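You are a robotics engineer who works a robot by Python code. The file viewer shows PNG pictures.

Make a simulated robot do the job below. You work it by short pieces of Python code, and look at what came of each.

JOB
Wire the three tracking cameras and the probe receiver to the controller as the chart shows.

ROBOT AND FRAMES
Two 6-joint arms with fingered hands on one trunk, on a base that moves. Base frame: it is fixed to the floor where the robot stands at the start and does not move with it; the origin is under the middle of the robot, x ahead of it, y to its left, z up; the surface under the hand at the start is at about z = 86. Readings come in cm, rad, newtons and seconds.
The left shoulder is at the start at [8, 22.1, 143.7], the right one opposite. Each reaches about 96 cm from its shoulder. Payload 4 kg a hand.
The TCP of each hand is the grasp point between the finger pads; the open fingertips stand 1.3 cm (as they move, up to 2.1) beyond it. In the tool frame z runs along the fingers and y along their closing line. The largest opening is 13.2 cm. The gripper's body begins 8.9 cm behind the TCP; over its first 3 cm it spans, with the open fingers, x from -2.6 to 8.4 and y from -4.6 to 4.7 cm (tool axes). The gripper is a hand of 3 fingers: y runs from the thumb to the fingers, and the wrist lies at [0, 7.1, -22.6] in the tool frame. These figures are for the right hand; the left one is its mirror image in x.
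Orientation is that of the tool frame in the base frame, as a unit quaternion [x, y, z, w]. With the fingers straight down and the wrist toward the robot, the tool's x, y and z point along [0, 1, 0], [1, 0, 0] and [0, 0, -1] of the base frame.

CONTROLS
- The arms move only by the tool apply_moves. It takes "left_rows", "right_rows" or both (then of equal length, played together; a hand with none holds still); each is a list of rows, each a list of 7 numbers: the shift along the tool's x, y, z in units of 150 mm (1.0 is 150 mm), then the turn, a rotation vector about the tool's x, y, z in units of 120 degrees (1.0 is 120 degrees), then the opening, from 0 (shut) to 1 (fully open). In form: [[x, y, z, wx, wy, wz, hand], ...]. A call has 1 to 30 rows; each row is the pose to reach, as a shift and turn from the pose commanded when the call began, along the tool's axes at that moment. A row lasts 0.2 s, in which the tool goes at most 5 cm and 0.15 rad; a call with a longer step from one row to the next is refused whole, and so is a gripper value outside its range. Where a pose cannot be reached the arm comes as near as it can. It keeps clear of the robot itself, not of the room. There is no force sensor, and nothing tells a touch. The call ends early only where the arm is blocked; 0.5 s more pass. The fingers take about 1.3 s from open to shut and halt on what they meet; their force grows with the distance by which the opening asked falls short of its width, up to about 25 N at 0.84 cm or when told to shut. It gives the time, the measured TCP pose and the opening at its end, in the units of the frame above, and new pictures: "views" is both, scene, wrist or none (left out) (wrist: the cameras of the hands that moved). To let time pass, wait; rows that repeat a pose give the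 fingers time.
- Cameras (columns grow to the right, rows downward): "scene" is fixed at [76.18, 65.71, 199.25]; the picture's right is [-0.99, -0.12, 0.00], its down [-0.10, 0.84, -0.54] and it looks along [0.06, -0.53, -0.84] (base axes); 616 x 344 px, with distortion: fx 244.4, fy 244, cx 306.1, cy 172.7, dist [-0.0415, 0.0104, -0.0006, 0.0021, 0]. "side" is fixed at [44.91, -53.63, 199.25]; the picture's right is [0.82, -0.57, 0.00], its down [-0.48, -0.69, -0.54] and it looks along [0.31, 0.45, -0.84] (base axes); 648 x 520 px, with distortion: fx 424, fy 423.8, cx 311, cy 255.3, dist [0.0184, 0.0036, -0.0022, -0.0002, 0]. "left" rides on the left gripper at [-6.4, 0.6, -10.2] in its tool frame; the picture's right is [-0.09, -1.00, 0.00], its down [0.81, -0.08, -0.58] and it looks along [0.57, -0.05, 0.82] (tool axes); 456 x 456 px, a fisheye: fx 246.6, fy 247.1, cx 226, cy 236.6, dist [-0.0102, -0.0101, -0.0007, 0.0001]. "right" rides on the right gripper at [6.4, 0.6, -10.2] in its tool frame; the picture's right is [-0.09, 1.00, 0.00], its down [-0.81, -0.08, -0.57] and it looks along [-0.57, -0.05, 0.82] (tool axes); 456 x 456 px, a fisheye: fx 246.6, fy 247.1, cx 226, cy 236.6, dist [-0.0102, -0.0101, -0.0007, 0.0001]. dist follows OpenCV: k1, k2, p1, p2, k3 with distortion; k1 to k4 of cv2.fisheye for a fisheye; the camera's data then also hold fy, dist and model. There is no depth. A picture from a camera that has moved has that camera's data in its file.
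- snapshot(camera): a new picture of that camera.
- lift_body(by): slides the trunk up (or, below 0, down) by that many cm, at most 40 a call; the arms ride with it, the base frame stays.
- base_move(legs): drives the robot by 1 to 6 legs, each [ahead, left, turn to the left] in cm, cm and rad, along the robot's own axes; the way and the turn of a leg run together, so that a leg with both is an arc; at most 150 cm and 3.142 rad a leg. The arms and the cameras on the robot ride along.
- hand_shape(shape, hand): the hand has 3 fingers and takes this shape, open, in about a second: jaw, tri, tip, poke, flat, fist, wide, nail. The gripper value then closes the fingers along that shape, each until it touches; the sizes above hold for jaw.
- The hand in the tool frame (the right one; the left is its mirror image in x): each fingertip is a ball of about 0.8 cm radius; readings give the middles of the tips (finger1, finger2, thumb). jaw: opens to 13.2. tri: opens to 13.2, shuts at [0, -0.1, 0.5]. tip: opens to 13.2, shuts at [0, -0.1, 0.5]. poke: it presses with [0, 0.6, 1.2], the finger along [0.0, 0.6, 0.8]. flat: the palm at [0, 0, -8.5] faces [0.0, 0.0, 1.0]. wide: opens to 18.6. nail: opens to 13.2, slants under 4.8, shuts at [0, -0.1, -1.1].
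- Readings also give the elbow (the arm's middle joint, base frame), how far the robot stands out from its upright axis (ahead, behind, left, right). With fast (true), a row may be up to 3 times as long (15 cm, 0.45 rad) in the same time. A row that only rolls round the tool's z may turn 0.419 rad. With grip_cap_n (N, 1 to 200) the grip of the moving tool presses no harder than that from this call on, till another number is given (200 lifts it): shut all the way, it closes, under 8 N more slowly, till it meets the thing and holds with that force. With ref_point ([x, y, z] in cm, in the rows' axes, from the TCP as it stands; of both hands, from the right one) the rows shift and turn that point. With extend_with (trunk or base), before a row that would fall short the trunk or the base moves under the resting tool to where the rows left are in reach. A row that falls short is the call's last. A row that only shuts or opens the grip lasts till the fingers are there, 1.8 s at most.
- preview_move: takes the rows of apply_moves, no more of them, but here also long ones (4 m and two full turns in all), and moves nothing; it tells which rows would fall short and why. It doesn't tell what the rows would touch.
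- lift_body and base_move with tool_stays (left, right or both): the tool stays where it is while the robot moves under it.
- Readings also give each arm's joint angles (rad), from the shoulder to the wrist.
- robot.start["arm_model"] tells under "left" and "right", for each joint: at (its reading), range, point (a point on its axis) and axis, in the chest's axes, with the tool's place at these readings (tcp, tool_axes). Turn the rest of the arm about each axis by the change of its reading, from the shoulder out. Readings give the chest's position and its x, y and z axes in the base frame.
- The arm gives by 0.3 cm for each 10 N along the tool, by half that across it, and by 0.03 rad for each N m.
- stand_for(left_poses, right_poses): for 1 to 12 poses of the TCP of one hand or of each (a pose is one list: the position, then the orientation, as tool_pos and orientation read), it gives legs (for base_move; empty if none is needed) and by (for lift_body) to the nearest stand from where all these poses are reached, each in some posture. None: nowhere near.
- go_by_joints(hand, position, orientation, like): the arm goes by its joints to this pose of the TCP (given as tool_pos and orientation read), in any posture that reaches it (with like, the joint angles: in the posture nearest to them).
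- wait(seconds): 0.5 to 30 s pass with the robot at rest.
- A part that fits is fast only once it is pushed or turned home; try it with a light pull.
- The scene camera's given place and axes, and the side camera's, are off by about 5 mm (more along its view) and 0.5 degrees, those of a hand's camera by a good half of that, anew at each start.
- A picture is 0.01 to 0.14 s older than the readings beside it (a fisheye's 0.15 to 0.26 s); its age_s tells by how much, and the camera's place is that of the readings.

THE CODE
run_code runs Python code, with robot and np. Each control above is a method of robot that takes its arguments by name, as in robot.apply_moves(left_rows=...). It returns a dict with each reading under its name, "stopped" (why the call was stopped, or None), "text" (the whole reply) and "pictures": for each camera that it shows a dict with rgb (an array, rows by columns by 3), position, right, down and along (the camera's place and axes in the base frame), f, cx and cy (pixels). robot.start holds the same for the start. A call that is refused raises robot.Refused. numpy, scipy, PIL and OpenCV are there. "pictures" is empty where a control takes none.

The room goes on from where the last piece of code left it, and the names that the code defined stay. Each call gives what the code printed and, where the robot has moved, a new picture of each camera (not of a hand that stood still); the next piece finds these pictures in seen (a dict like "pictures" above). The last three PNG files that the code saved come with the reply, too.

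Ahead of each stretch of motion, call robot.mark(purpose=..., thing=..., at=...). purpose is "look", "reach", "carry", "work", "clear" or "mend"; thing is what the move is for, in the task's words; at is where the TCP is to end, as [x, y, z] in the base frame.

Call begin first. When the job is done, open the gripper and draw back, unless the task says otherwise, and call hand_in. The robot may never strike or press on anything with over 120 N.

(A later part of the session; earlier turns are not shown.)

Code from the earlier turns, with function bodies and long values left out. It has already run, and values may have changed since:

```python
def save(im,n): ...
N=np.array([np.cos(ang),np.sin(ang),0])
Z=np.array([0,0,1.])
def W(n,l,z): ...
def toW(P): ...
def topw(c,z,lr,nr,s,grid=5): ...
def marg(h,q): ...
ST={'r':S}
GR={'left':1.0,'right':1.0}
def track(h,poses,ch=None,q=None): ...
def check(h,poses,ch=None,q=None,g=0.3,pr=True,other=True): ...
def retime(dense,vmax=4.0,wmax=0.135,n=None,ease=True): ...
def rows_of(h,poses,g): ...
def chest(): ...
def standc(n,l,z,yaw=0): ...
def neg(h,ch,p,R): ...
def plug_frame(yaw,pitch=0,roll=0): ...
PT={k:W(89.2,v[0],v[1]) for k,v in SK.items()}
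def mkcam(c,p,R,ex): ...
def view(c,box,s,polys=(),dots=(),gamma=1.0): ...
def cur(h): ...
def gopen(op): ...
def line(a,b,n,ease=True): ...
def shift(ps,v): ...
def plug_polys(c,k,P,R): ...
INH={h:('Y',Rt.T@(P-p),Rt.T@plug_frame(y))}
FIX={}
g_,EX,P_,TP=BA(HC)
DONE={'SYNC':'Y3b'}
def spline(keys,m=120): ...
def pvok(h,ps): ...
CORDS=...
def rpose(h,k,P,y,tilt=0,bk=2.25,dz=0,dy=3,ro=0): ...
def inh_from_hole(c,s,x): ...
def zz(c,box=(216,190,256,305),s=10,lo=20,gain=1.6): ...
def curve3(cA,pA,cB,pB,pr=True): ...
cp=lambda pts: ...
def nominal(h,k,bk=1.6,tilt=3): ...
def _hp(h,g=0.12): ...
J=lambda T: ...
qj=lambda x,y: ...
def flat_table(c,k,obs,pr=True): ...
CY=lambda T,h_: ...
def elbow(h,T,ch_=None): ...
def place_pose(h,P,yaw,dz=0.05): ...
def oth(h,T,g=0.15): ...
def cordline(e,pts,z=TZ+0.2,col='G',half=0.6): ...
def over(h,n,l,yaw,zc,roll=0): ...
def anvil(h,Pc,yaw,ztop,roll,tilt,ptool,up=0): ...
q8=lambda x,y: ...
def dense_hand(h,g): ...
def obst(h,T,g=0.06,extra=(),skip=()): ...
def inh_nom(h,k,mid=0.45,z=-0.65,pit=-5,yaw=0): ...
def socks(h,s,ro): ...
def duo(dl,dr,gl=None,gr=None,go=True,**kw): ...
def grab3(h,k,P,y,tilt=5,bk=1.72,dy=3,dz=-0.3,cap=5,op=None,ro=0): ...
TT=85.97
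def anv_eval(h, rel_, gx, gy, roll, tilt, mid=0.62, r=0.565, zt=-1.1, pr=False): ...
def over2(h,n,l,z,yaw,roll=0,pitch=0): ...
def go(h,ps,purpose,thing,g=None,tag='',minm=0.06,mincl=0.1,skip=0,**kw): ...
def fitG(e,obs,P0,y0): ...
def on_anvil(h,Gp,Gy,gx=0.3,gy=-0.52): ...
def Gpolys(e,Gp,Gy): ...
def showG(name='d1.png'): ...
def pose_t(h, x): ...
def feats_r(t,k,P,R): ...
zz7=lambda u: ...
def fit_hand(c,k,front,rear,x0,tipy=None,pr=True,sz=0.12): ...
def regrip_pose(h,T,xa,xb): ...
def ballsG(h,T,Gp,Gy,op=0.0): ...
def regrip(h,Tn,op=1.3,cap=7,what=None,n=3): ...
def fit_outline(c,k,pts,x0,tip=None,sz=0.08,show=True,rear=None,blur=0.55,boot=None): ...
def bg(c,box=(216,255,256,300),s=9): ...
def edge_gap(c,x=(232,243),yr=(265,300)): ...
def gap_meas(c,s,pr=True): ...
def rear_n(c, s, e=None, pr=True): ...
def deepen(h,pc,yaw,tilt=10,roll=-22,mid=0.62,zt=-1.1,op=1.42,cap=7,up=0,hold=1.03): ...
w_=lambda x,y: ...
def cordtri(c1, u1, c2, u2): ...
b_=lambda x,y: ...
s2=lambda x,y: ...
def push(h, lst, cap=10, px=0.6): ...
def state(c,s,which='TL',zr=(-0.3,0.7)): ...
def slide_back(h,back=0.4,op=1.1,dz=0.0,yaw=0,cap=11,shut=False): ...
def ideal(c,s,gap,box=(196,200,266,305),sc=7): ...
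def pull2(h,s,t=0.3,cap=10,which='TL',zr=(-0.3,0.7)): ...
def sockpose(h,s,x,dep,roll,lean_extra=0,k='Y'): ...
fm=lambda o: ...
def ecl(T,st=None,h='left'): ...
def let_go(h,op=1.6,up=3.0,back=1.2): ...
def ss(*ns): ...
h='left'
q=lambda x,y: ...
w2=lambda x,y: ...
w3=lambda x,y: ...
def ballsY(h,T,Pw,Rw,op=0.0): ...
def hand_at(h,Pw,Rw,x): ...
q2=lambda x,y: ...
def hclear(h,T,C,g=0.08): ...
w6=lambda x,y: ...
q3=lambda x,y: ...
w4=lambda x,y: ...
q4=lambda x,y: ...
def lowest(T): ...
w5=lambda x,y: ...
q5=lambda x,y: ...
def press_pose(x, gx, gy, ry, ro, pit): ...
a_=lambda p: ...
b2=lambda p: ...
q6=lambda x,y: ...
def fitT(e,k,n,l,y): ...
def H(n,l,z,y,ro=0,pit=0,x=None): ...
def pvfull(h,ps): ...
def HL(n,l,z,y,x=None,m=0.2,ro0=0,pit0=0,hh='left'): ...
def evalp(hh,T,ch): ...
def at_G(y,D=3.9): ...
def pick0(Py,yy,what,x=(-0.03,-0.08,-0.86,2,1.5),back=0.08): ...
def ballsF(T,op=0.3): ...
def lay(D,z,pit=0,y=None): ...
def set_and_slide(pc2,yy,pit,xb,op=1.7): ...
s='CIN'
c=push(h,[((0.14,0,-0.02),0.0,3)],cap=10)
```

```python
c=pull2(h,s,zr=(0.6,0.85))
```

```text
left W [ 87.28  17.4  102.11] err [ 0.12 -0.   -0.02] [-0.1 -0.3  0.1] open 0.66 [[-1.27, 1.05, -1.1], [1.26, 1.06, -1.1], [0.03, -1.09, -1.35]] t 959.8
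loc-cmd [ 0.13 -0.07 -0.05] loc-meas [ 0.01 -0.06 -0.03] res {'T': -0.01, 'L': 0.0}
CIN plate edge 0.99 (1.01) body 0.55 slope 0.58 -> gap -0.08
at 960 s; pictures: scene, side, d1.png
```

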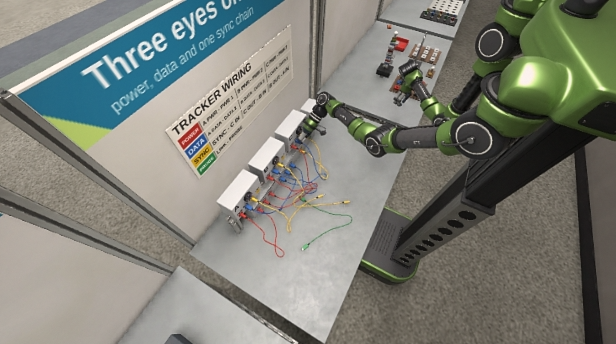

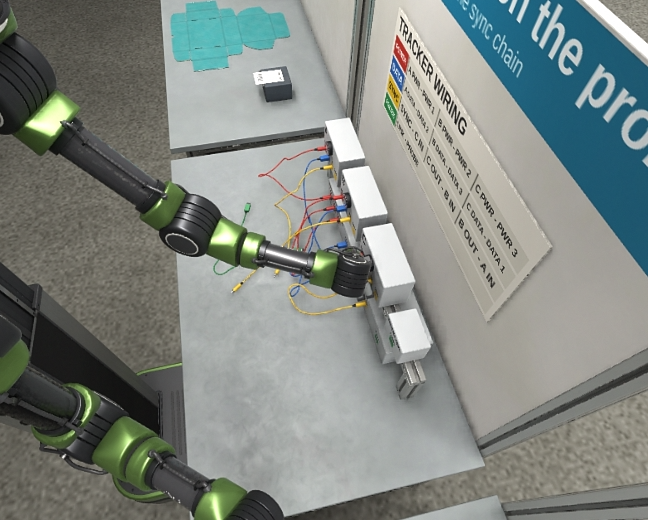

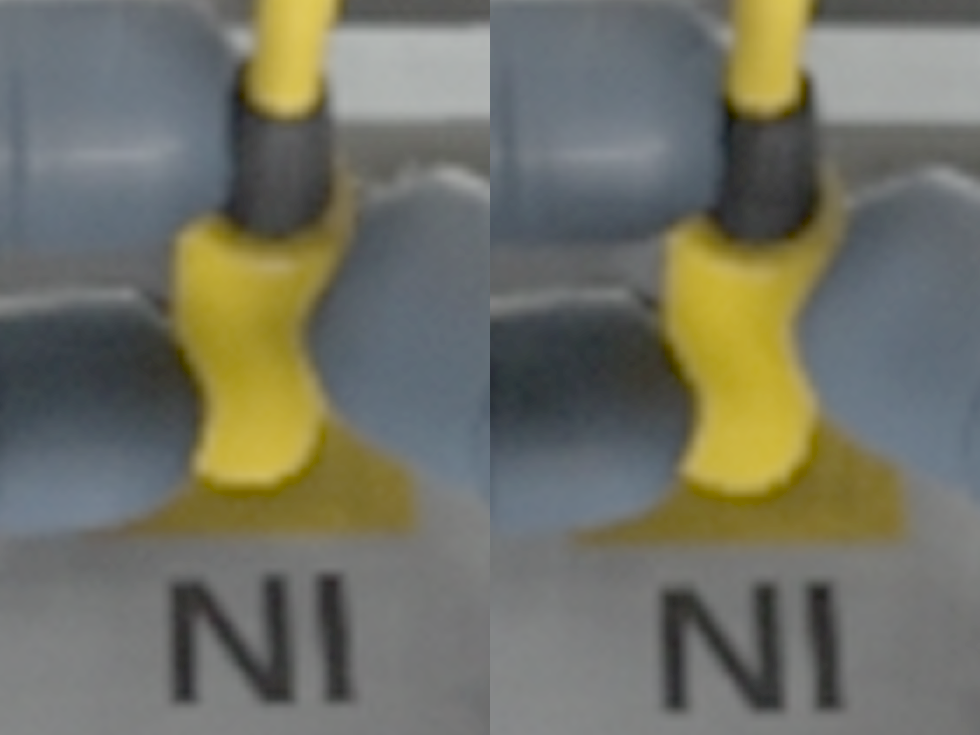

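```python
DONE[s]='Y3a'
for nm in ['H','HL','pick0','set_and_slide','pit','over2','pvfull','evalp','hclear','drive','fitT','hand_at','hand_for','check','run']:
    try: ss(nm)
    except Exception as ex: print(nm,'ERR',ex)
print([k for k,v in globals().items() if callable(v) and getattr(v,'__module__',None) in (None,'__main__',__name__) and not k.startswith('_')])
```

```text
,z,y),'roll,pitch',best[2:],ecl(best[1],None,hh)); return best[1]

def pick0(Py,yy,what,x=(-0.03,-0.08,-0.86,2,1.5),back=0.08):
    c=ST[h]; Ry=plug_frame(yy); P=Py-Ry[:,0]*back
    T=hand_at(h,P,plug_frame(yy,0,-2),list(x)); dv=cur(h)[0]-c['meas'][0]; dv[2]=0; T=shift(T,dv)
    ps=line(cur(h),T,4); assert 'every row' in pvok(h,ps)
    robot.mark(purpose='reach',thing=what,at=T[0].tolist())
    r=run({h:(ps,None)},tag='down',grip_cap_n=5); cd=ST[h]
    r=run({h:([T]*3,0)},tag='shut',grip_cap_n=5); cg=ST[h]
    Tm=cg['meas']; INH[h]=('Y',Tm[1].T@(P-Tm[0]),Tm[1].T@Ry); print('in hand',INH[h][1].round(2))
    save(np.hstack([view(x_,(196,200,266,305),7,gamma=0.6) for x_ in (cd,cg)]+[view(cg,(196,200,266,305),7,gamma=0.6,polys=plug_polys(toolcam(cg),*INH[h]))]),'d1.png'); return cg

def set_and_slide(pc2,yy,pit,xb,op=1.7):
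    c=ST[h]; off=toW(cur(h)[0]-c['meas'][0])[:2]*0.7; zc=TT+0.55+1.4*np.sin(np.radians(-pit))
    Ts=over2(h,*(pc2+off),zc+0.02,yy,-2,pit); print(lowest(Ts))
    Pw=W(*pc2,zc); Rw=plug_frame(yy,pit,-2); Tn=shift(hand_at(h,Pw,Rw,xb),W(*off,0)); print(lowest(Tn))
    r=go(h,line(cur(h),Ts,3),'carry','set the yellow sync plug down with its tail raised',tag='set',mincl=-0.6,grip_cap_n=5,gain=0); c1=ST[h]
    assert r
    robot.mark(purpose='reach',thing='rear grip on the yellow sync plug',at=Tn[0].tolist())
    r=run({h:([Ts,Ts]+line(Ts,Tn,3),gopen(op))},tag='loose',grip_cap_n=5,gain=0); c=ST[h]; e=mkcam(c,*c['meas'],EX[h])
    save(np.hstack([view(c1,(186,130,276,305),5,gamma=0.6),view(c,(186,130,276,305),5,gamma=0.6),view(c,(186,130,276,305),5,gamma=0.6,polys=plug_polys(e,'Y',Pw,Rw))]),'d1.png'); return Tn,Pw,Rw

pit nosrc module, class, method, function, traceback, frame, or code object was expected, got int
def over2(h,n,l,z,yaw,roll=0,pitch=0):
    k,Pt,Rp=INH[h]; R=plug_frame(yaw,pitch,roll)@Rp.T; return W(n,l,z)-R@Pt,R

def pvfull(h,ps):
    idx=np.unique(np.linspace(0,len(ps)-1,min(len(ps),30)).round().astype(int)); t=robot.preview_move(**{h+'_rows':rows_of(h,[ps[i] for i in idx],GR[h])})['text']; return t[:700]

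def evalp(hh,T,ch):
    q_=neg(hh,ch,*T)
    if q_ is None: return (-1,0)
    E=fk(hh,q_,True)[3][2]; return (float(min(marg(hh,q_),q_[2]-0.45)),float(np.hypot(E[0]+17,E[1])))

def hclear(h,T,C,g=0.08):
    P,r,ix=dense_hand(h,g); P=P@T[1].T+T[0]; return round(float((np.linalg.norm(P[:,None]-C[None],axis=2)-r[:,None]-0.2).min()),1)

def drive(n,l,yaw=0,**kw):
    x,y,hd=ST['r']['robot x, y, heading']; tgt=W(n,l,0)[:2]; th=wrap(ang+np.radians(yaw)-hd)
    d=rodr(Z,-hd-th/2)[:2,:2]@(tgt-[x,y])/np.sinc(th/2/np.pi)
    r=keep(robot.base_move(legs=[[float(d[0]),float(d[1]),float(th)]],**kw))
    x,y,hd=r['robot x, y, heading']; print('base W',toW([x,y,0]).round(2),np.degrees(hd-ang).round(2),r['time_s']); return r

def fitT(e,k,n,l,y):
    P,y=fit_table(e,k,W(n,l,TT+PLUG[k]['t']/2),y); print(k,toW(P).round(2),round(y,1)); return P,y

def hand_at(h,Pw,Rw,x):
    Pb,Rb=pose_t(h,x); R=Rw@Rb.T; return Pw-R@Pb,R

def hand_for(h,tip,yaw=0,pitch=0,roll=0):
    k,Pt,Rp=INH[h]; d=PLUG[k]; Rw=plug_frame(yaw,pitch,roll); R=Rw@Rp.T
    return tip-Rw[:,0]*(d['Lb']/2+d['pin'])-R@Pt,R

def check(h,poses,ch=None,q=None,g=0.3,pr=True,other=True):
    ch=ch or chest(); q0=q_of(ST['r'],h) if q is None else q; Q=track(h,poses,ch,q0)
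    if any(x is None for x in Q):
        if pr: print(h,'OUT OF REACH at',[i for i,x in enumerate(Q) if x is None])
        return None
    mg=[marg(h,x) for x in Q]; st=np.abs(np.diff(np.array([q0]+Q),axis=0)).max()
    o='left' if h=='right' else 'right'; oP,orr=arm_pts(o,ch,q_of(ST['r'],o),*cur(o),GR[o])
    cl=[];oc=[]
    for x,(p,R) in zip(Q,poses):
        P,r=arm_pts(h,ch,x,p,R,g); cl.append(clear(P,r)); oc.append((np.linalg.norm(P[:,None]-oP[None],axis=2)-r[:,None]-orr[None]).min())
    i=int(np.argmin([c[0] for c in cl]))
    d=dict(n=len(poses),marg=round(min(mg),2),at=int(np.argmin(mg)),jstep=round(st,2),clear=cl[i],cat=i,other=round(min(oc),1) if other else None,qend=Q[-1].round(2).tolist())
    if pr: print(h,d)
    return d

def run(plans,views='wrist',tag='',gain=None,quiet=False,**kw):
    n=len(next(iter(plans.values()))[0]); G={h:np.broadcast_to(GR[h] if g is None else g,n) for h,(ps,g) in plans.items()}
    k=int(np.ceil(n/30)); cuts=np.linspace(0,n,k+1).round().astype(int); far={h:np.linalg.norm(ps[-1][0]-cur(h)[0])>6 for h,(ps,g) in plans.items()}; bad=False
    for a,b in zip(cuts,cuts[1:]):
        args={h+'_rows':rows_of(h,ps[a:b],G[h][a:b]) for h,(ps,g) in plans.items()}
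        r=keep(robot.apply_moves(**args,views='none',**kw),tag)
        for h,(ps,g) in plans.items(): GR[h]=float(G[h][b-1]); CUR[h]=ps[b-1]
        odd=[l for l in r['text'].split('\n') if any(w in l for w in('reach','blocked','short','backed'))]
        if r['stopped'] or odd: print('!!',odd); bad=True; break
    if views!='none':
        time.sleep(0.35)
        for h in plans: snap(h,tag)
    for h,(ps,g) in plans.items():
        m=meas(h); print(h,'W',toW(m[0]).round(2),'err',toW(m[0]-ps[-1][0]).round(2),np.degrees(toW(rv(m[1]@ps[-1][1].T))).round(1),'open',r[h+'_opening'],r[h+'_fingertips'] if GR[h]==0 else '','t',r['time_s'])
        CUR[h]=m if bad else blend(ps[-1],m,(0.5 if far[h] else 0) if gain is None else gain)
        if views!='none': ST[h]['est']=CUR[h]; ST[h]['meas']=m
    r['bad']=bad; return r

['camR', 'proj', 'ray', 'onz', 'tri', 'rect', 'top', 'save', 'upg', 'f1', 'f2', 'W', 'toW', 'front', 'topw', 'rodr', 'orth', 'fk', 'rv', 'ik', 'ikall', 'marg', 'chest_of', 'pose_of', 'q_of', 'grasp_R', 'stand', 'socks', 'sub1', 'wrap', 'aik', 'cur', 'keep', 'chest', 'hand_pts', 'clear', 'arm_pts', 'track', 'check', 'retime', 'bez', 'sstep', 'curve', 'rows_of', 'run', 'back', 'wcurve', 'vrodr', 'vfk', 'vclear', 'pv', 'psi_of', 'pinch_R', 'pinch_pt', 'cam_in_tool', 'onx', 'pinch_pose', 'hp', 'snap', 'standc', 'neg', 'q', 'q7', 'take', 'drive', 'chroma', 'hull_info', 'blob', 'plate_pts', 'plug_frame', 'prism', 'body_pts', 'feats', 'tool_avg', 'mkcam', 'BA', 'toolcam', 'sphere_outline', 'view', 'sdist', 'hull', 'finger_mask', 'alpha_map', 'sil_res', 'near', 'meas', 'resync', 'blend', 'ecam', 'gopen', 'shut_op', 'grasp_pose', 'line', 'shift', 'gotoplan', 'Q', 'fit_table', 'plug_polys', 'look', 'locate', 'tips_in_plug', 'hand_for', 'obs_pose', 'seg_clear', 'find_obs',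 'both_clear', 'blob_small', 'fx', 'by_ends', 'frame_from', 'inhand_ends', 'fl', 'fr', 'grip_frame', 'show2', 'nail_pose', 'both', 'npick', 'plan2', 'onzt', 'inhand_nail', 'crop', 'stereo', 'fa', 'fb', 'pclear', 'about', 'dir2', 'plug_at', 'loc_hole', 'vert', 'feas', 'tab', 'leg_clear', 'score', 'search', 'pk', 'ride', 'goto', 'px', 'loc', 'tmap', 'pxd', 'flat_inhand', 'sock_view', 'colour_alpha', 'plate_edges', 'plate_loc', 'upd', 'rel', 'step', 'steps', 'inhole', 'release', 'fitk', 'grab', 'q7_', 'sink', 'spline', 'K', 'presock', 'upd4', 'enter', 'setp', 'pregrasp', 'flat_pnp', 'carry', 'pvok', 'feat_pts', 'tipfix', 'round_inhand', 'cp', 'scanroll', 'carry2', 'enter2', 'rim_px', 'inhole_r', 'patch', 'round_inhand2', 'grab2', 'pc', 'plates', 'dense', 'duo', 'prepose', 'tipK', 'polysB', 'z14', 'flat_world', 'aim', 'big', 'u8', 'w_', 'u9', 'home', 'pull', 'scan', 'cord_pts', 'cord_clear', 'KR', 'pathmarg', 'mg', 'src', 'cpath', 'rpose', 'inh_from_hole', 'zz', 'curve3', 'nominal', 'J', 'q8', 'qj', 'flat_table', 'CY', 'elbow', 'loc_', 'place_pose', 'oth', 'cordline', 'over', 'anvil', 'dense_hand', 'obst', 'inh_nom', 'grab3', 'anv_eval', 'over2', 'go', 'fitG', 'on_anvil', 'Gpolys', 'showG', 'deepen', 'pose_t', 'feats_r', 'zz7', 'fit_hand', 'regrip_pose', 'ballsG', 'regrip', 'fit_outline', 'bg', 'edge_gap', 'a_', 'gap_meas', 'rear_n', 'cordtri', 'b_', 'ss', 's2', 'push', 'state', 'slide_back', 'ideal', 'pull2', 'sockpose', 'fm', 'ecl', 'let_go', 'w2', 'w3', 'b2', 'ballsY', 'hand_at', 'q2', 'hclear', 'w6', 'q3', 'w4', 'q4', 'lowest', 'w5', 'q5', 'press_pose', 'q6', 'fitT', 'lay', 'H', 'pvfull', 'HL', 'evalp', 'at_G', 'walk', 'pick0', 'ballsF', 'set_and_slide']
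at 960 s; pictures: none, as the robot has not moved
```

```python
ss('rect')
cs=robot.snapshot(camera='scene')['pictures']['scene']; cd_=robot.snapshot(camera='side')['pictures']['side']
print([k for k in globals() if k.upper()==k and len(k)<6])
```

```text
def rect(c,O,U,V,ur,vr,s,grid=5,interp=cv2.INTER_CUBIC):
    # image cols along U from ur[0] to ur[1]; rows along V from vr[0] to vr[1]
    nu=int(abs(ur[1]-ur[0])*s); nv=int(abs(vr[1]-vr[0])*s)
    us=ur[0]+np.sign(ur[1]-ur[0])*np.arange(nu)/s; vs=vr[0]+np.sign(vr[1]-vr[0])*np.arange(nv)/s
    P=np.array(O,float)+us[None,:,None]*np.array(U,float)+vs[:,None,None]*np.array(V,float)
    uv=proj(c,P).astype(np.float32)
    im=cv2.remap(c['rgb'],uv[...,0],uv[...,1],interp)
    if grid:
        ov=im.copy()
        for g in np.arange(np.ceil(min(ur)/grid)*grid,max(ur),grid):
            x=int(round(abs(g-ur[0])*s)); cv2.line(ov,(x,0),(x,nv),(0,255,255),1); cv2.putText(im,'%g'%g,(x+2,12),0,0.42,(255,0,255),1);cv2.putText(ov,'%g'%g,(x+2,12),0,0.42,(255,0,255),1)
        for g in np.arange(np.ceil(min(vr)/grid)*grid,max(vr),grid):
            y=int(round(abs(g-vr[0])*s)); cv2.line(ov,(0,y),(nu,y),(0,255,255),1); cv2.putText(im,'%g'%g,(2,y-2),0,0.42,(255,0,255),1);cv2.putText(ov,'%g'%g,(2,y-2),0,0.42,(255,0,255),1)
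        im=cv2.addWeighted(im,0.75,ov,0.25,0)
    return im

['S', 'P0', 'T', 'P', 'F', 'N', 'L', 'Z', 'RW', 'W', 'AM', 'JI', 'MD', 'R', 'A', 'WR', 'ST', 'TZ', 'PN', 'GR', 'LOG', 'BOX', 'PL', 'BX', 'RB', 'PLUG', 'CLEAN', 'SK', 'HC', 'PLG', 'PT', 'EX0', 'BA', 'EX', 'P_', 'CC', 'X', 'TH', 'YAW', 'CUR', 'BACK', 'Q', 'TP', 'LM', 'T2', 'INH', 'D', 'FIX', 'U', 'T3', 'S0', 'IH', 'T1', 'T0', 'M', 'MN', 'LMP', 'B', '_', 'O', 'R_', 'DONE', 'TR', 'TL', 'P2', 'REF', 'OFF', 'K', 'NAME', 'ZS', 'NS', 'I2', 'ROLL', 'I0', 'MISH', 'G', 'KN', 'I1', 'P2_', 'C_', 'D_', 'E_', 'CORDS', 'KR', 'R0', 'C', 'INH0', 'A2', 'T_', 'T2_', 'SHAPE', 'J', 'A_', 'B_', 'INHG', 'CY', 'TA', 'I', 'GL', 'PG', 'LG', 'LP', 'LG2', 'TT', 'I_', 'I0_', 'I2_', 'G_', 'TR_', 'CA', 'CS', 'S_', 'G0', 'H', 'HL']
at 960 s; pictures: none, as the robot has not moved
```

```python
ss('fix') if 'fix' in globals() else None
print(type(FIX), FIX.keys() if isinstance(FIX,dict) else FIX)
save(topw(cs,TT+0.3,(80,0),(92,40),12),'d1.png'); save(topw(cd_,TT+0.3,(80,0),(92,40),12),'d2.png')
```

```text
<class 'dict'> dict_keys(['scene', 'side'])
at 960 s; pictures: d1.png, d2.png
```

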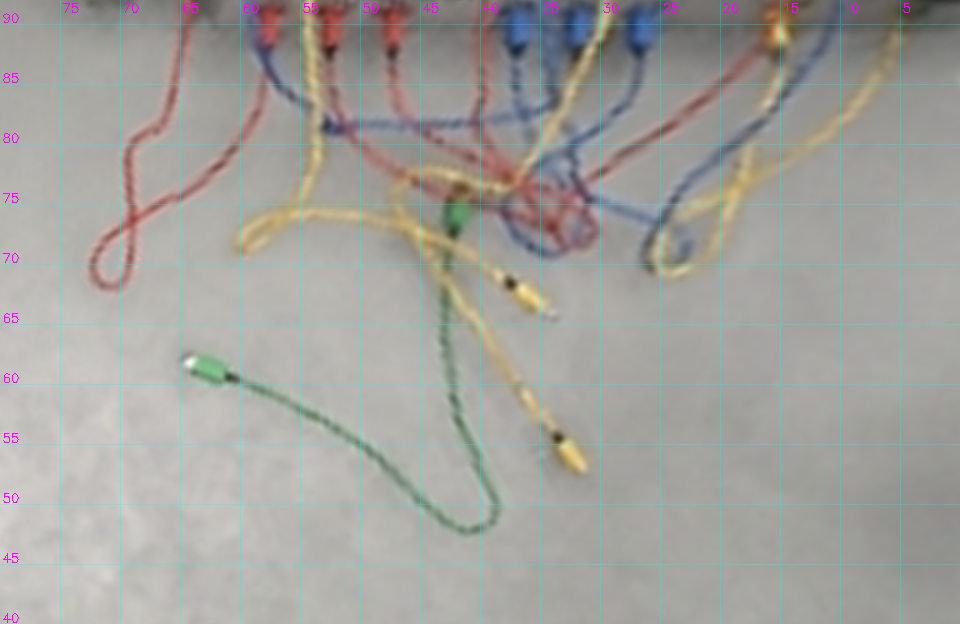

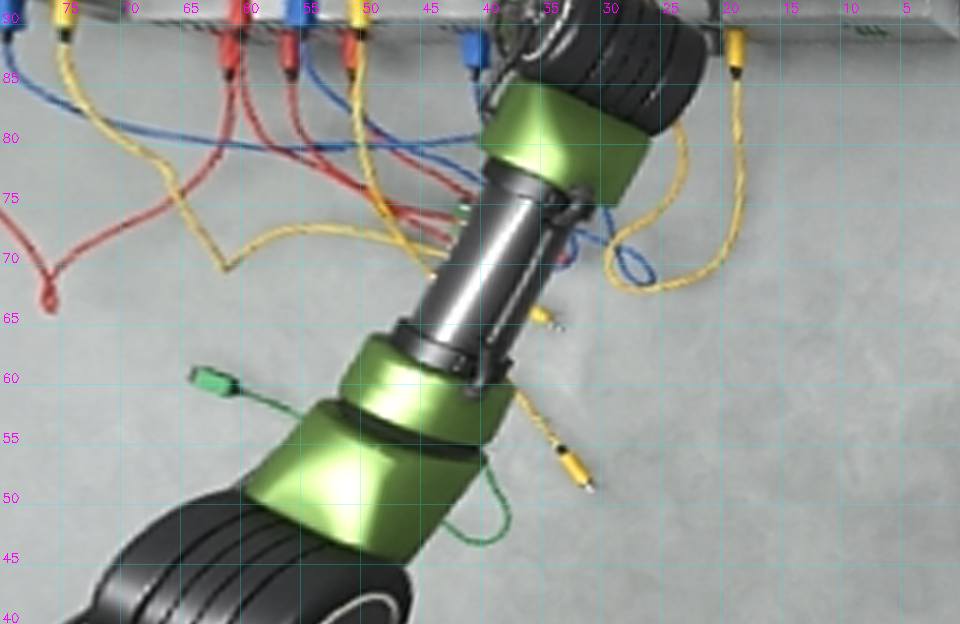

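```python
zc=ST['r']['chest position'][2]; print(zc)
xr=[0.85,-0.08,-0.75,3,16]
def insT(s,roll=0,x=xr):
    Rw=plug_frame(0,1,roll); return hand_at(h,PT[s]-N*1.4,Rw,x)
def regT(y): return hand_at(h,W(61.1+3.9*np.cos(np.radians(y)),62.4+3.9*np.sin(np.radians(y)),TT+0.72),plug_frame(y,-7,-2),[0.85,-0.08,-1.0,5,10])
Ps={'Y1b':H(53.6,32.15,0.55,218,-2),'Y2a':H(66.7,36,0.55,240,-2),'G130':regT(130),'G145':regT(145),'G158':regT(158),'G180':regT(180),'COUT':insT('COUT'),'BOUT':insT('BOUT')}
for n in (19.4,14):
  print('n',n,list(Ps))
  for l in (5,9.4,13.6,20,25,30,35,40,45,50,55,60):
    ch=standc(n,l,zc); print(l,['%5.2f/%2.0f'%evalp(h,T,ch) for T in Ps.values()])
```

```text
157.63
n 19.4 ['Y1b', 'Y2a', 'G130', 'G145', 'G158', 'G180', 'COUT', 'BOUT']
5 [' 0.72/26', ' 0.90/36', '-1.00/ 0', '-1.00/ 0', '-1.00/ 0', '-0.07/58', ' 0.43/47', ' 0.63/48']
9.4 [' 0.81/25', ' 0.91/35', ' 0.05/56', ' 0.10/56', ' 0.17/54', ' 0.24/52', ' 0.41/48', ' 0.58/47']
13.6 [' 0.79/26', ' 0.78/34', ' 0.16/52', ' 0.14/51', ' 0.14/50', ' 0.20/48', ' 0.33/48', ' 0.53/47']
20 [' 0.80/28', ' 0.57/34', ' 0.07/46', ' 0.07/46', ' 0.09/45', ' 0.19/43', '-1.00/ 0', ' 0.47/47']
25 [' 0.65/30', ' 0.38/34', ' 0.04/43', ' 0.05/42', ' 0.09/41', ' 0.21/39', '-1.00/ 0', ' 0.44/47']
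30 [' 0.42/32', ' 0.19/35', ' 0.02/41', ' 0.06/40', ' 0.11/39', ' 0.25/36', '-1.00/ 0', ' 0.42/48']
35 [' 0.22/33', ' 0.01/35', ' 0.03/39', ' 0.08/38', ' 0.15/37', ' 0.32/34', '-1.00/ 0', ' 0.32/49']
40 [' 0.05/33', '-0.11/36', ' 0.05/37', ' 0.12/36', ' 0.21/35', ' 0.40/33', '-1.00/ 0', '-0.02/51']
45 ['-0.09/33', ' 0.04/37', ' 0.09/37', ' 0.18/36', ' 0.27/34', ' 0.49/33', '-1.00/ 0', '-1.00/ 0']
50 ['-0.07/33', ' 0.19/37', ' 0.14/37', ' 0.24/35', ' 0.35/34', ' 0.58/33', '-1.00/ 0', '-1.00/ 0']
55 [' 0.03/33', ' 0.25/39', ' 0.20/37', ' 0.31/36', ' 0.43/35', ' 0.67/33', '-1.00/ 0', '-1.00/ 0']
60 [' 0.14/34', '-1.00/ 0', ' 0.26/37', ' 0.39/36', ' 0.51/35', ' 0.76/34', '-1.00/ 0', '-1.00/ 0']
n 14 ['Y1b', 'Y2a', 'G130', 'G145', 'G158', 'G180', 'COUT', 'BOUT']
5 [' 0.75/30', ' 0.72/41', '-1.00/ 0', '-1.00/ 0', '-1.00/ 0', '-1.00/ 0', ' 0.21/53', ' 0.51/53']
9.4 [' 0.84/30', ' 0.77/40', '-1.00/ 0', '-1.00/ 0', '-1.00/ 0', '-0.15/59', '-0.04/54', ' 0.50/52']
13.6 [' 0.93/29', ' 0.78/39', '-1.00/ 0', '-0.10/59', ' 0.06/56', ' 0.25/53', '-1.00/ 0', ' 0.47/52']
20 [' 0.90/30', ' 0.59/38', ' 0.17/52', ' 0.16/51', ' 0.18/50', ' 0.27/47', '-1.00/ 0', ' 0.37/52']
25 [' 0.71/32', ' 0.43/38', ' 0.11/49', ' 0.12/48', ' 0.16/47', ' 0.28/44', '-1.00/ 0', ' 0.24/52']
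30 [' 0.53/33', ' 0.27/38', ' 0.09/46', ' 0.12/45', ' 0.17/44', ' 0.31/41', '-1.00/ 0', '-0.01/54']
35 [' 0.36/33', ' 0.10/39', ' 0.08/44', ' 0.13/43', ' 0.20/42', ' 0.36/39', '-1.00/ 0', '-1.00/ 0']
40 [' 0.21/34', '-0.05/39', ' 0.10/43', ' 0.16/41', ' 0.24/40', ' 0.42/38', '-1.00/ 0', '-1.00/ 0']
45 [' 0.07/34', '-0.07/40', ' 0.13/42', ' 0.21/40', ' 0.30/39', ' 0.50/37', '-1.00/ 0', '-1.00/ 0']
50 ['-0.04/35', ' 0.09/42', ' 0.17/41', ' 0.26/40', ' 0.36/39', ' 0.58/37', '-1.00/ 0', '-1.00/ 0']
55 ['-0.13/35', '-1.00/ 0', ' 0.22/41', ' 0.33/40', ' 0.44/39', ' 0.66/37', '-1.00/ 0', '-1.00/ 0']
60 ['-0.02/37', '-1.00/ 0', ' 0.29/41', ' 0.40/40', ' 0.51/39', ' 0.75/37', '-1.00/ 0', '-1.00/ 0']
at 960 s; pictures: none, as the robot has not moved
```

```python
pre=let_go(h)
keys=[HL(77,18,18.5,8,pit0=12,m=0.18),HL(66,22,12.5,50,m=0.18),HL(58,27,6.5,110,m=0.18),HL(54.5,31,4.2,170,m=0.18),H(53.6,32.15,2.1,218,-2)]
ps=pre+retime(spline([pre[-1]]+keys),3.8,0.135)
d=check(h,ps); print(pvfull(h,ps)[:200]); print(min(hclear(h,p,np.vstack(list(CORDS.values()))) for p in ps[3:]))
print([(toW(p[0]).round(0).tolist(),float(round(marg(h,q),2))) for p,q in zip(ps[::2],track(h,ps)[::2])])
```

```text
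left W [ 87.35  17.38 102.05] err [ 0.05 -0.02 -0.09] [ 0.  -0.1  0.1] open 1.67  t 960.6
(77, 18, 18.5, 8) roll,pitch (np.int64(-8), np.int64(16)) (0.19, [20.0, 15.0])
(66, 22, 12.5, 50) roll,pitch (np.int64(-32), np.int64(0)) (0.19, [8.0, 22.0])
(58, 27, 6.5, 110) roll,pitch (np.int64(-20), np.int64(-4)) (0.19, [4.0, 23.0])
(54.5, 31, 4.2, 170) roll,pitch (np.int64(0), np.int64(0)) (0.32, [3.0, 22.0])
left {'n': 36, 'marg': np.float64(0.14), 'at': 8, 'jstep': np.float64(0.15), 'clear': (0.8, 1, 0), 'cat': 0, 'other': np.float64(25.3), 'qend': [0.11, -0.36, 1.72, 0.66, -1.11, 1.88]}
left hand would fall short: row 25, 26, 27, 28, 29, 30 (row 25: joint 5 at its end (1 is at the shoulder); short by 0.3 cm and 5.149 rad; another posture of the arm reaches the last pose; with extend_
1.9
[([87.0, 17.0, 103.0], 0.4), ([85.0, 17.0, 105.0], 0.31), ([81.0, 17.0, 105.0], 0.25), ([75.0, 18.0, 103.0], 0.16), ([72.0, 19.0, 101.0], 0.14), ([69.0, 21.0, 99.0], 0.15), ([66.0, 22.0, 97.0], 0.2), ([63.0, 23.0, 95.0], 0.24), ([61.0, 25.0, 94.0], 0.24), ([59.0, 26.0, 92.0], 0.21), ([58.0, 27.0, 92.0], 0.18), ([57.0, 29.0, 91.0], 0.15), ([56.0, 30.0, 90.0], 0.16), ([55.0, 31.0, 90.0], 0.22), ([54.0, 31.0, 89.0], 0.34), ([54.0, 32.0, 89.0], 0.51), ([54.0, 32.0, 88.0], 0.7), ([54.0, 32.0, 87.0], 0.79)]
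at 961 s; pictures: scene, left, side
```

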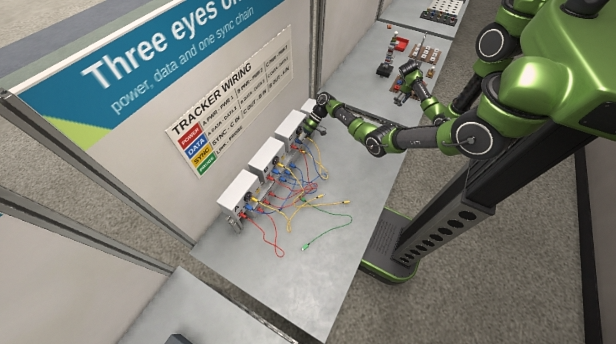

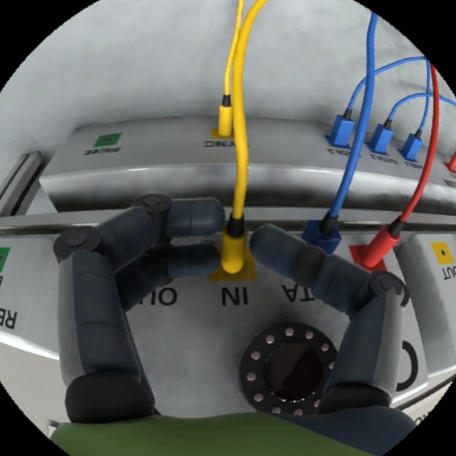

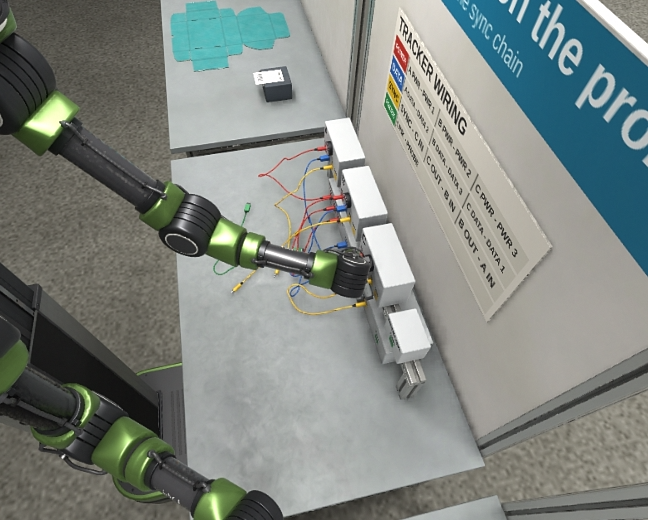

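```python
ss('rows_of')
def pvu(h,ps,n=30):
    idx=np.unique(np.linspace(0,len(ps)-1,min(len(ps),n)).round().astype(int)); rows=np.array(rows_of(h,[ps[i] for i in idx],GR[h])); prev=np.zeros(3)
    for r_ in rows:
        v=r_[3:6]*2*np.pi/3; a=np.linalg.norm(v)
        if a>1e-6:
            v2=v*(1-2*np.pi/a)
            if np.linalg.norm(v2-prev)<np.linalg.norm(v-prev): v=v2
        prev=v; r_[3:6]=v/(2*np.pi/3)
    t=robot.preview_move(**{h+'_rows':rows.tolist()})['text']; return t
_pvok=pvok
def pvok(h,ps):
    l=pvu(h,ps).split('\n')[0]; print('preview:',l[:300]); return l
for k_ in [(76,18,18,0),(68,19,13,5),(66,20,11,15),(62,22,7,40),(60,24,5,60),(58,26,4.5,90),(56,28,4,130),(54.5,31,3.5,170)]: HL(*k_,m=0.18)
```

```text
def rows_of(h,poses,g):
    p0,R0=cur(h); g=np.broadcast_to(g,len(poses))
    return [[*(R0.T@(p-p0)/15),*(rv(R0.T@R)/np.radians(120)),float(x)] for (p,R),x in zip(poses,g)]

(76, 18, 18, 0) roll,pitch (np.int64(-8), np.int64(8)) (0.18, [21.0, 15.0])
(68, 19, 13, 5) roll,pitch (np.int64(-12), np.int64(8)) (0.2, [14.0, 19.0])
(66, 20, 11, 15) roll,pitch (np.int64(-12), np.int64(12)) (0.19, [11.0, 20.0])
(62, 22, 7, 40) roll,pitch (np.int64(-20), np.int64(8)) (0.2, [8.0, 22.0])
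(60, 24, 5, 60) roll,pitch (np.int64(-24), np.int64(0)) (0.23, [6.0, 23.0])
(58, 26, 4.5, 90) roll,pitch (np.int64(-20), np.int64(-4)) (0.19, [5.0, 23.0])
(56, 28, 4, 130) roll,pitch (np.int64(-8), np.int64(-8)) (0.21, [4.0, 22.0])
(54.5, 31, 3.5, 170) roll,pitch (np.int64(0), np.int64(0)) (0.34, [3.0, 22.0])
at 961 s; pictures: none, as the robot has not moved
```

```python
keys=[HL(76.5,18,18.3,0,m=0.2,pit0=10),HL(66,20,12,15,m=0.2,pit0=8),HL(60,24,6.5,60,m=0.2),HL(56.5,28,4.5,122,m=0.2),HL(54.5,31,3.5,170,m=0.2),H(53.6,32.15,2.1,218,-2)]
ps=pre+retime(spline([pre[-1]]+keys),3.8,0.135)
print(min(hclear(h,p,np.vstack(list(CORDS.values()))) for p in ps[3:]), [min(lowest(p).values()) for p in ps[::4]])
r=go(h,ps,'reach','yellow sync plug (free end of the B IN cable)',g=gopen(1.8),tag='pre')
if r:
    c=ST[h]; e=mkcam(c,*c['meas'],EX[h]); Py,yy=fitT(e,'Y',53.6,32.15,218)
    save(view(c,(176,170,286,305),6,gamma=0.6,polys=plug_polys(e,'Y',Py,plug_frame(yy))),'d1.png')
```

```text
(76.5, 18, 18.3, 0) roll,pitch (np.int64(0), np.int64(16)) (0.2, [20.0, 15.0])
(66, 20, 12, 15) roll,pitch (np.int64(-12), np.int64(16)) (0.21, [10.0, 20.0])
(60, 24, 6.5, 60) roll,pitch (np.int64(-24), np.int64(8)) (0.2, [5.0, 23.0])
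(56.5, 28, 4.5, 122) roll,pitch (np.int64(-12), np.int64(-8)) (0.2, [4.0, 22.0])
(54.5, 31, 3.5, 170) roll,pitch (np.int64(0), np.int64(0)) (0.34, [3.0, 22.0])
1.7 [16.36, 18.35, 12.63, 6.99, 4.95, 4.05, 3.66, 3.21, 2.37, 1.57]
left {'n': 38, 'marg': np.float64(0.19), 'at': 7, 'jstep': np.float64(0.15), 'clear': (0.6, 4, 14), 'cat': 0, 'other': np.float64(25.0), 'qend': [0.11, -0.36, 1.72, 0.66, -1.11, 1.88]}
preview: every row is in reach
left W [53.66 32.32 87.17] err [ 0.16  0.11 -0.05] [ 0.  -0.1 -0. ] open 1.88  t 970.0
plug moved by [0.18 0.09] yaw 216.0 rms 0.214 1191
Y [53.78 32.24 86.52] 216.0
at 970 s; pictures: scene, left, side, d1.png
```

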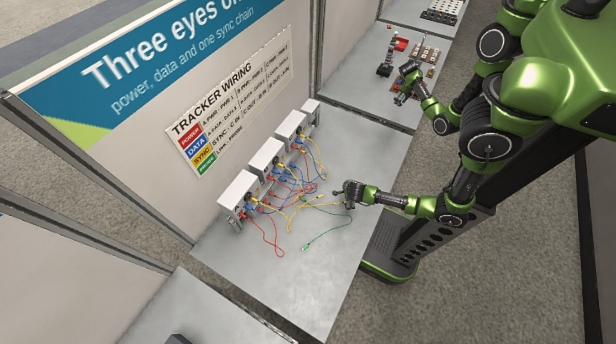

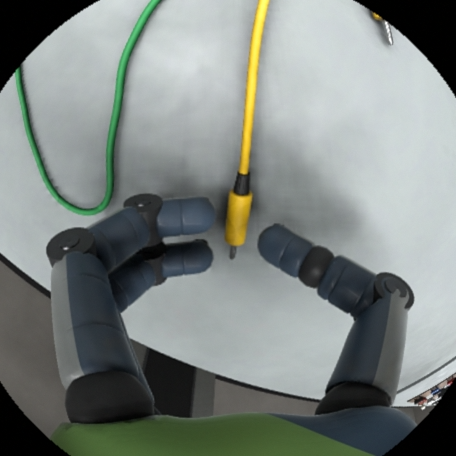

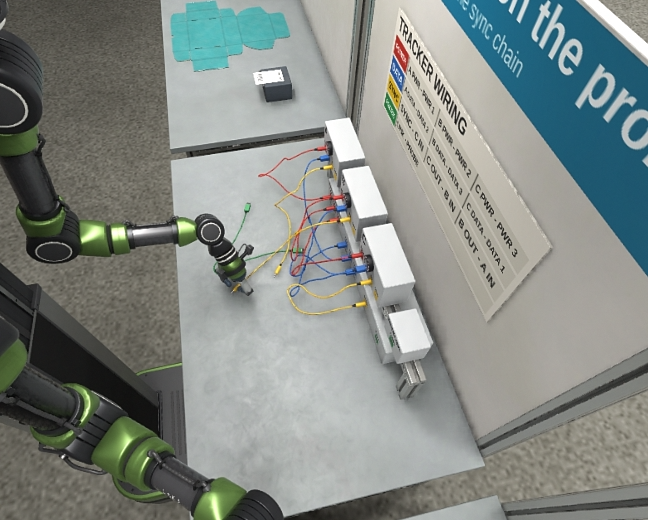

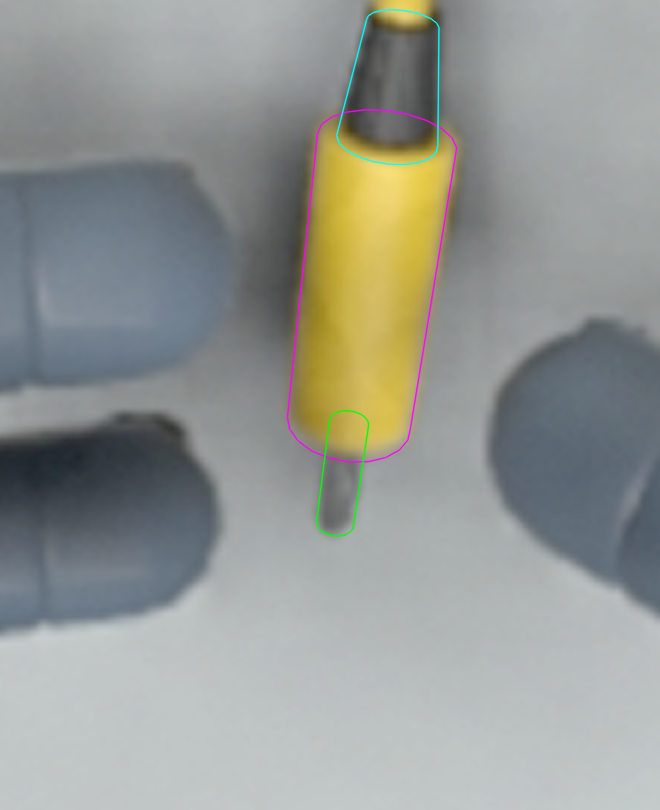

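```python
cg=pick0(Py,yy,'yellow sync plug (free end of the B IN cable)')
```

```text
preview: every row is in reach
left W [53.69 32.31 85.86] err [0.02 0.02 0.2 ] [-0.1 -0.2  0. ] open 1.91  t 971.0
left W [53.77 32.38 85.83] err [0.11 0.09 0.17] [-0.  -0.1  0.1] open 0.76 [[-1.11, 1.17, -1.17], [1.22, 1.07, -1.13], [0.0, -1.18, -1.32]] t 972.3
in hand [ 0.01 -0.1  -0.69]
at 972 s; pictures: scene, left, side, d1.png
```

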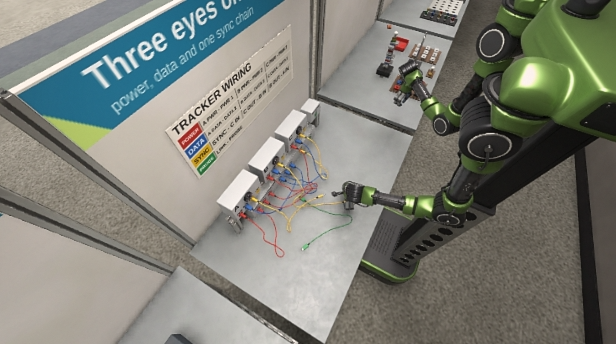

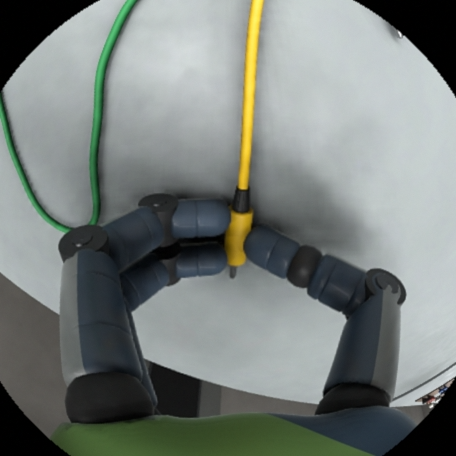

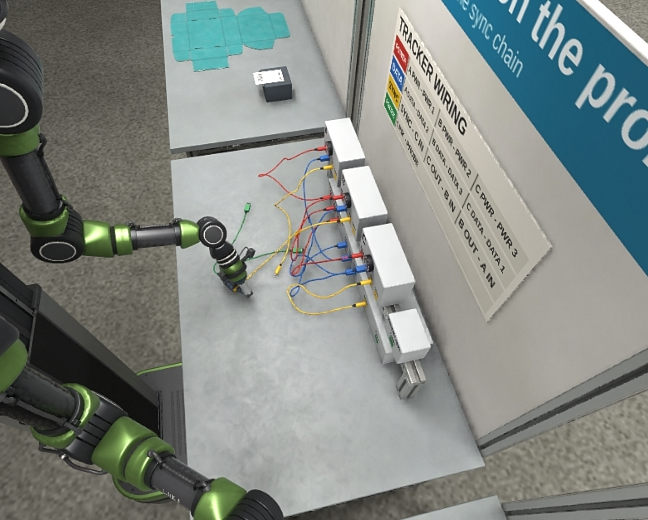

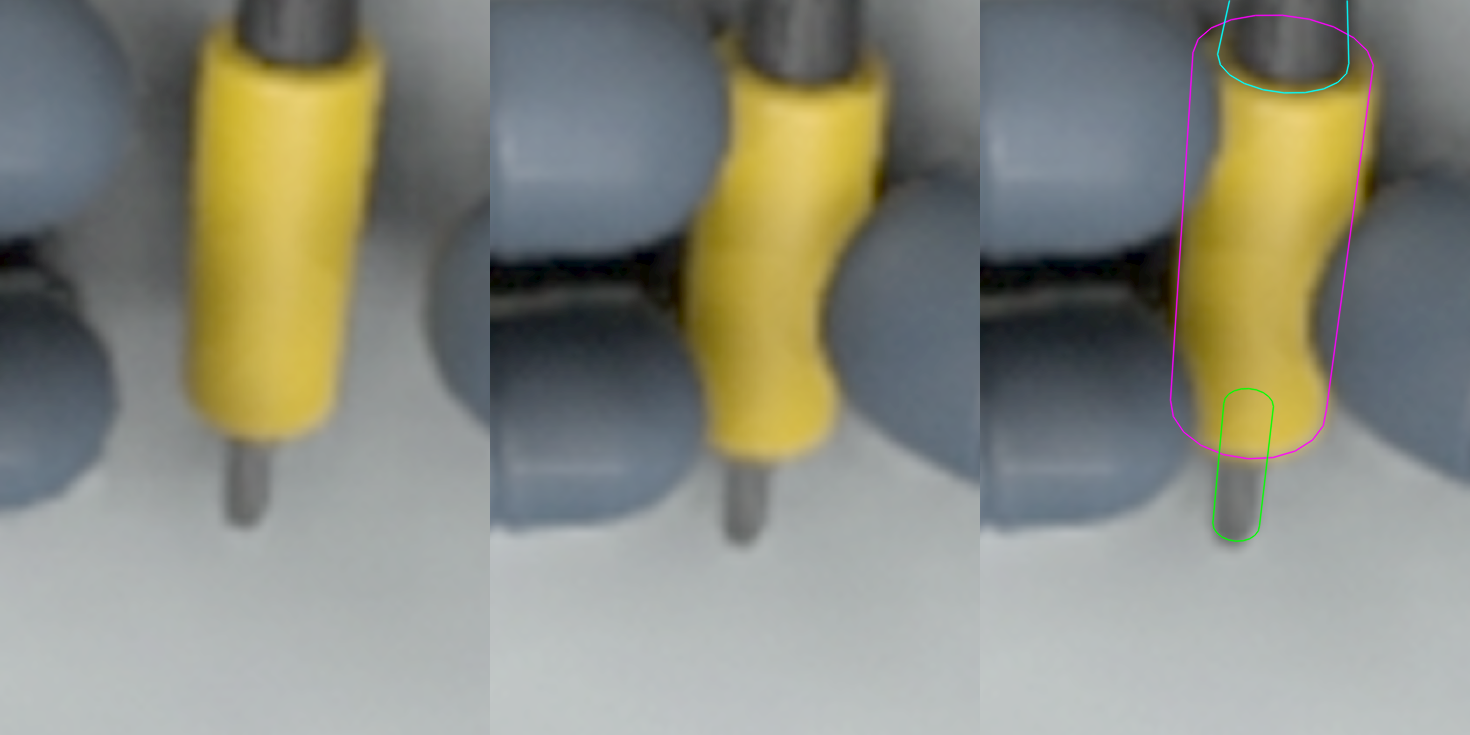

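```python
xg=[INH[h][1][0],INH[h][1][1],INH[h][1][2],2,1.5]
T0=cur(h); pre=[shift(T0,Z*z) for z in (0.35,0.8,1.5)]
u=lambda y:np.array([np.cos(np.radians(y)),np.sin(np.radians(y))]); G0=np.array([61.1,62.4]); yy=135
keys=[HL(55,39,4.5,203,x=xg,m=0.18),HL(59.5,49,5.5,172,x=xg,m=0.16),HL(62.3,57.5,4.8,146,x=xg,m=0.15),HL(*(G0+1.5*u(yy)),3.6,yy+2,x=xg,m=0.14),HL(*(G0+7.0*u(yy)),2.3,yy,x=xg,m=0.12)]
back_=HL(*(G0+4.3*u(yy)),1.9,yy,x=xg,m=0.12,pit0=-4)
ps=pre+retime(spline([pre[-1]]+keys),2.6,0.11)+line(keys[-1],back_,4)
d=check(h,ps); pvok(h,ps); print([round(min(lowest(p).values()),1) for p in ps[::3]]); print(min(hclear(h,p,np.vstack([CORDS[k] for k in CORDS if k not in('Y1','Y2')])) for p in ps[3:]))
print([(toW(p[0]).round(0).tolist(),float(round(marg(h,q),2))) for p,q in zip(ps[::2],track(h,ps)[::2])])
```

```text
(55, 39, 4.5, 203) roll,pitch (np.int64(0), np.int64(0)) (0.48, [2.0, 20.0])
(59.5, 49, 5.5, 172) roll,pitch (np.int64(-8), np.int64(-4)) (0.17, [10.0, 23.0])
(62.3, 57.5, 4.8, 146) roll,pitch (np.int64(-16), np.int64(-8)) (0.16, [14.0, 26.0])
(np.float64(60.03933982822018), np.float64(63.46066017177982), 3.6, 137) roll,pitch (np.int64(-16), np.int64(0)) (0.16, [16.0, 29.0])
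(np.float64(56.15025253169417), np.float64(67.34974746830584), 2.3, 135) roll,pitch (np.int64(8), np.int64(0)) (-0.16, [26.0, 41.0])
(np.float64(58.05944084089785), np.float64(65.44055915910215), 1.9, 135) roll,pitch (np.int64(-8), np.int64(-4)) (0.13, [18.0, 33.0])
left {'n': 28, 'marg': np.float64(0.06), 'at': 21, 'jstep': np.float64(0.34), 'clear': (0.1, 8, 12), 'cat': 0, 'other': np.float64(28.3), 'qend': [0.79, 0.31, 1.0, 0.01, -1.88, -0.05]}
preview: every row is in reach
[0.3, 1.8, 4.1, 5.0, 4.9, 4.3, 2.9, 2.1, 1.7, 1.4]
5.0
[([54.0, 32.0, 86.0], 0.81), ([54.0, 32.0, 87.0], 0.8), ([54.0, 35.0, 88.0], 0.73), ([55.0, 39.0, 90.0], 0.47), ([57.0, 44.0, 91.0], 0.3), ([59.0, 47.0, 91.0], 0.2), ([60.0, 51.0, 91.0], 0.15), ([62.0, 54.0, 91.0], 0.14), ([62.0, 59.0, 90.0], 0.17), ([60.0, 64.0, 89.0], 0.16), ([58.0, 66.0, 88.0], 0.07), ([56.0, 67.0, 88.0], 0.1), ([57.0, 67.0, 87.0], 0.09), ([58.0, 66.0, 87.0], 0.12)]
at 972 s; pictures: scene, side
```

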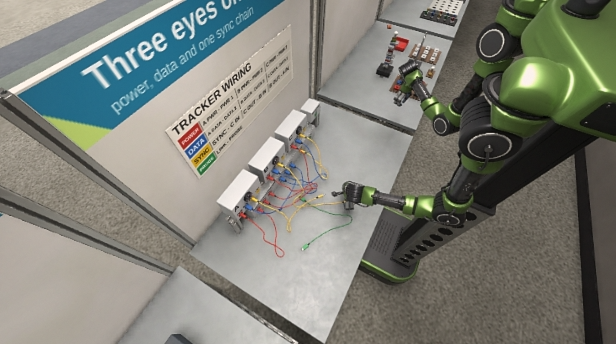

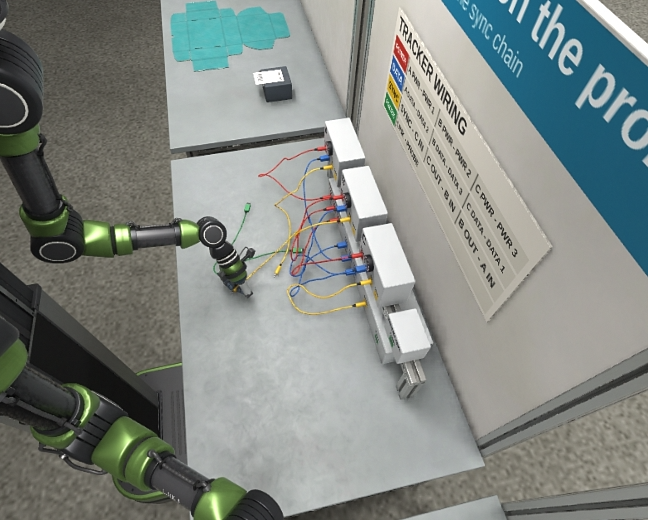

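```python
for yy_ in (130,135,142,150):
  pc2=G0+4.0*u(yy_)
  Ts=over2(h,*pc2,TT+0.74,yy_,-2,-7); Tn=hand_at(h,W(*pc2,TT+0.72),plug_frame(yy_,-7,-2),[0.85,-0.08,-1.0,5,10])
  f_=lambda T:(lambda q:None if q is None else (round(marg(h,q),2),round(q[2],2)))(neg(h,chest(),*T))
  print(yy_,f_(Ts),f_(Tn),[[f_(over2(h,*(G0+D*u(yy_)),TT+2.2,yy_,ro,-2)) for ro in (-2,-6,-10)] for D in (4,7)])
```

```text
130 (np.float64(0.16), np.float64(0.79)) (np.float64(0.17), np.float64(0.72)) [[(np.float64(0.1), np.float64(0.89)), (np.float64(0.13), np.float64(1.0)), (np.float64(0.16), np.float64(1.09))], [(np.float64(0.11), np.float64(0.88)), (np.float64(0.14), np.float64(0.98)), (np.float64(0.17), np.float64(1.07))]]
135 (np.float64(0.15), np.float64(0.82)) (np.float64(0.16), np.float64(0.73)) [[(np.float64(0.09), np.float64(0.91)), (np.float64(0.12), np.float64(1.02)), (np.float64(0.16), np.float64(1.1))], [(np.float64(0.09), np.float64(0.91)), (np.float64(0.12), np.float64(1.01)), (np.float64(0.16), np.float64(1.1))]]
142 (np.float64(0.14), np.float64(0.87)) (np.float64(0.15), np.float64(0.75)) [[(np.float64(0.08), np.float64(0.94)), (np.float64(0.11), np.float64(1.04)), (np.float64(0.15), np.float64(1.13))], [(np.float64(0.08), np.float64(0.96)), (np.float64(0.11), np.float64(1.06)), (np.float64(0.15), np.float64(1.14))]]
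150 (np.float64(0.14), np.float64(0.92)) (np.float64(0.15), np.float64(0.78)) [[(np.float64(0.08), np.float64(0.98)), (np.float64(0.12), np.float64(1.07)), (np.float64(0.16), np.float64(1.15))], [(np.float64(0.07), np.float64(1.02)), (np.float64(0.1), np.float64(1.11)), (np.float64(0.14), np.float64(1.18))]]
at 972 s; pictures: none, as the robot has not moved
```

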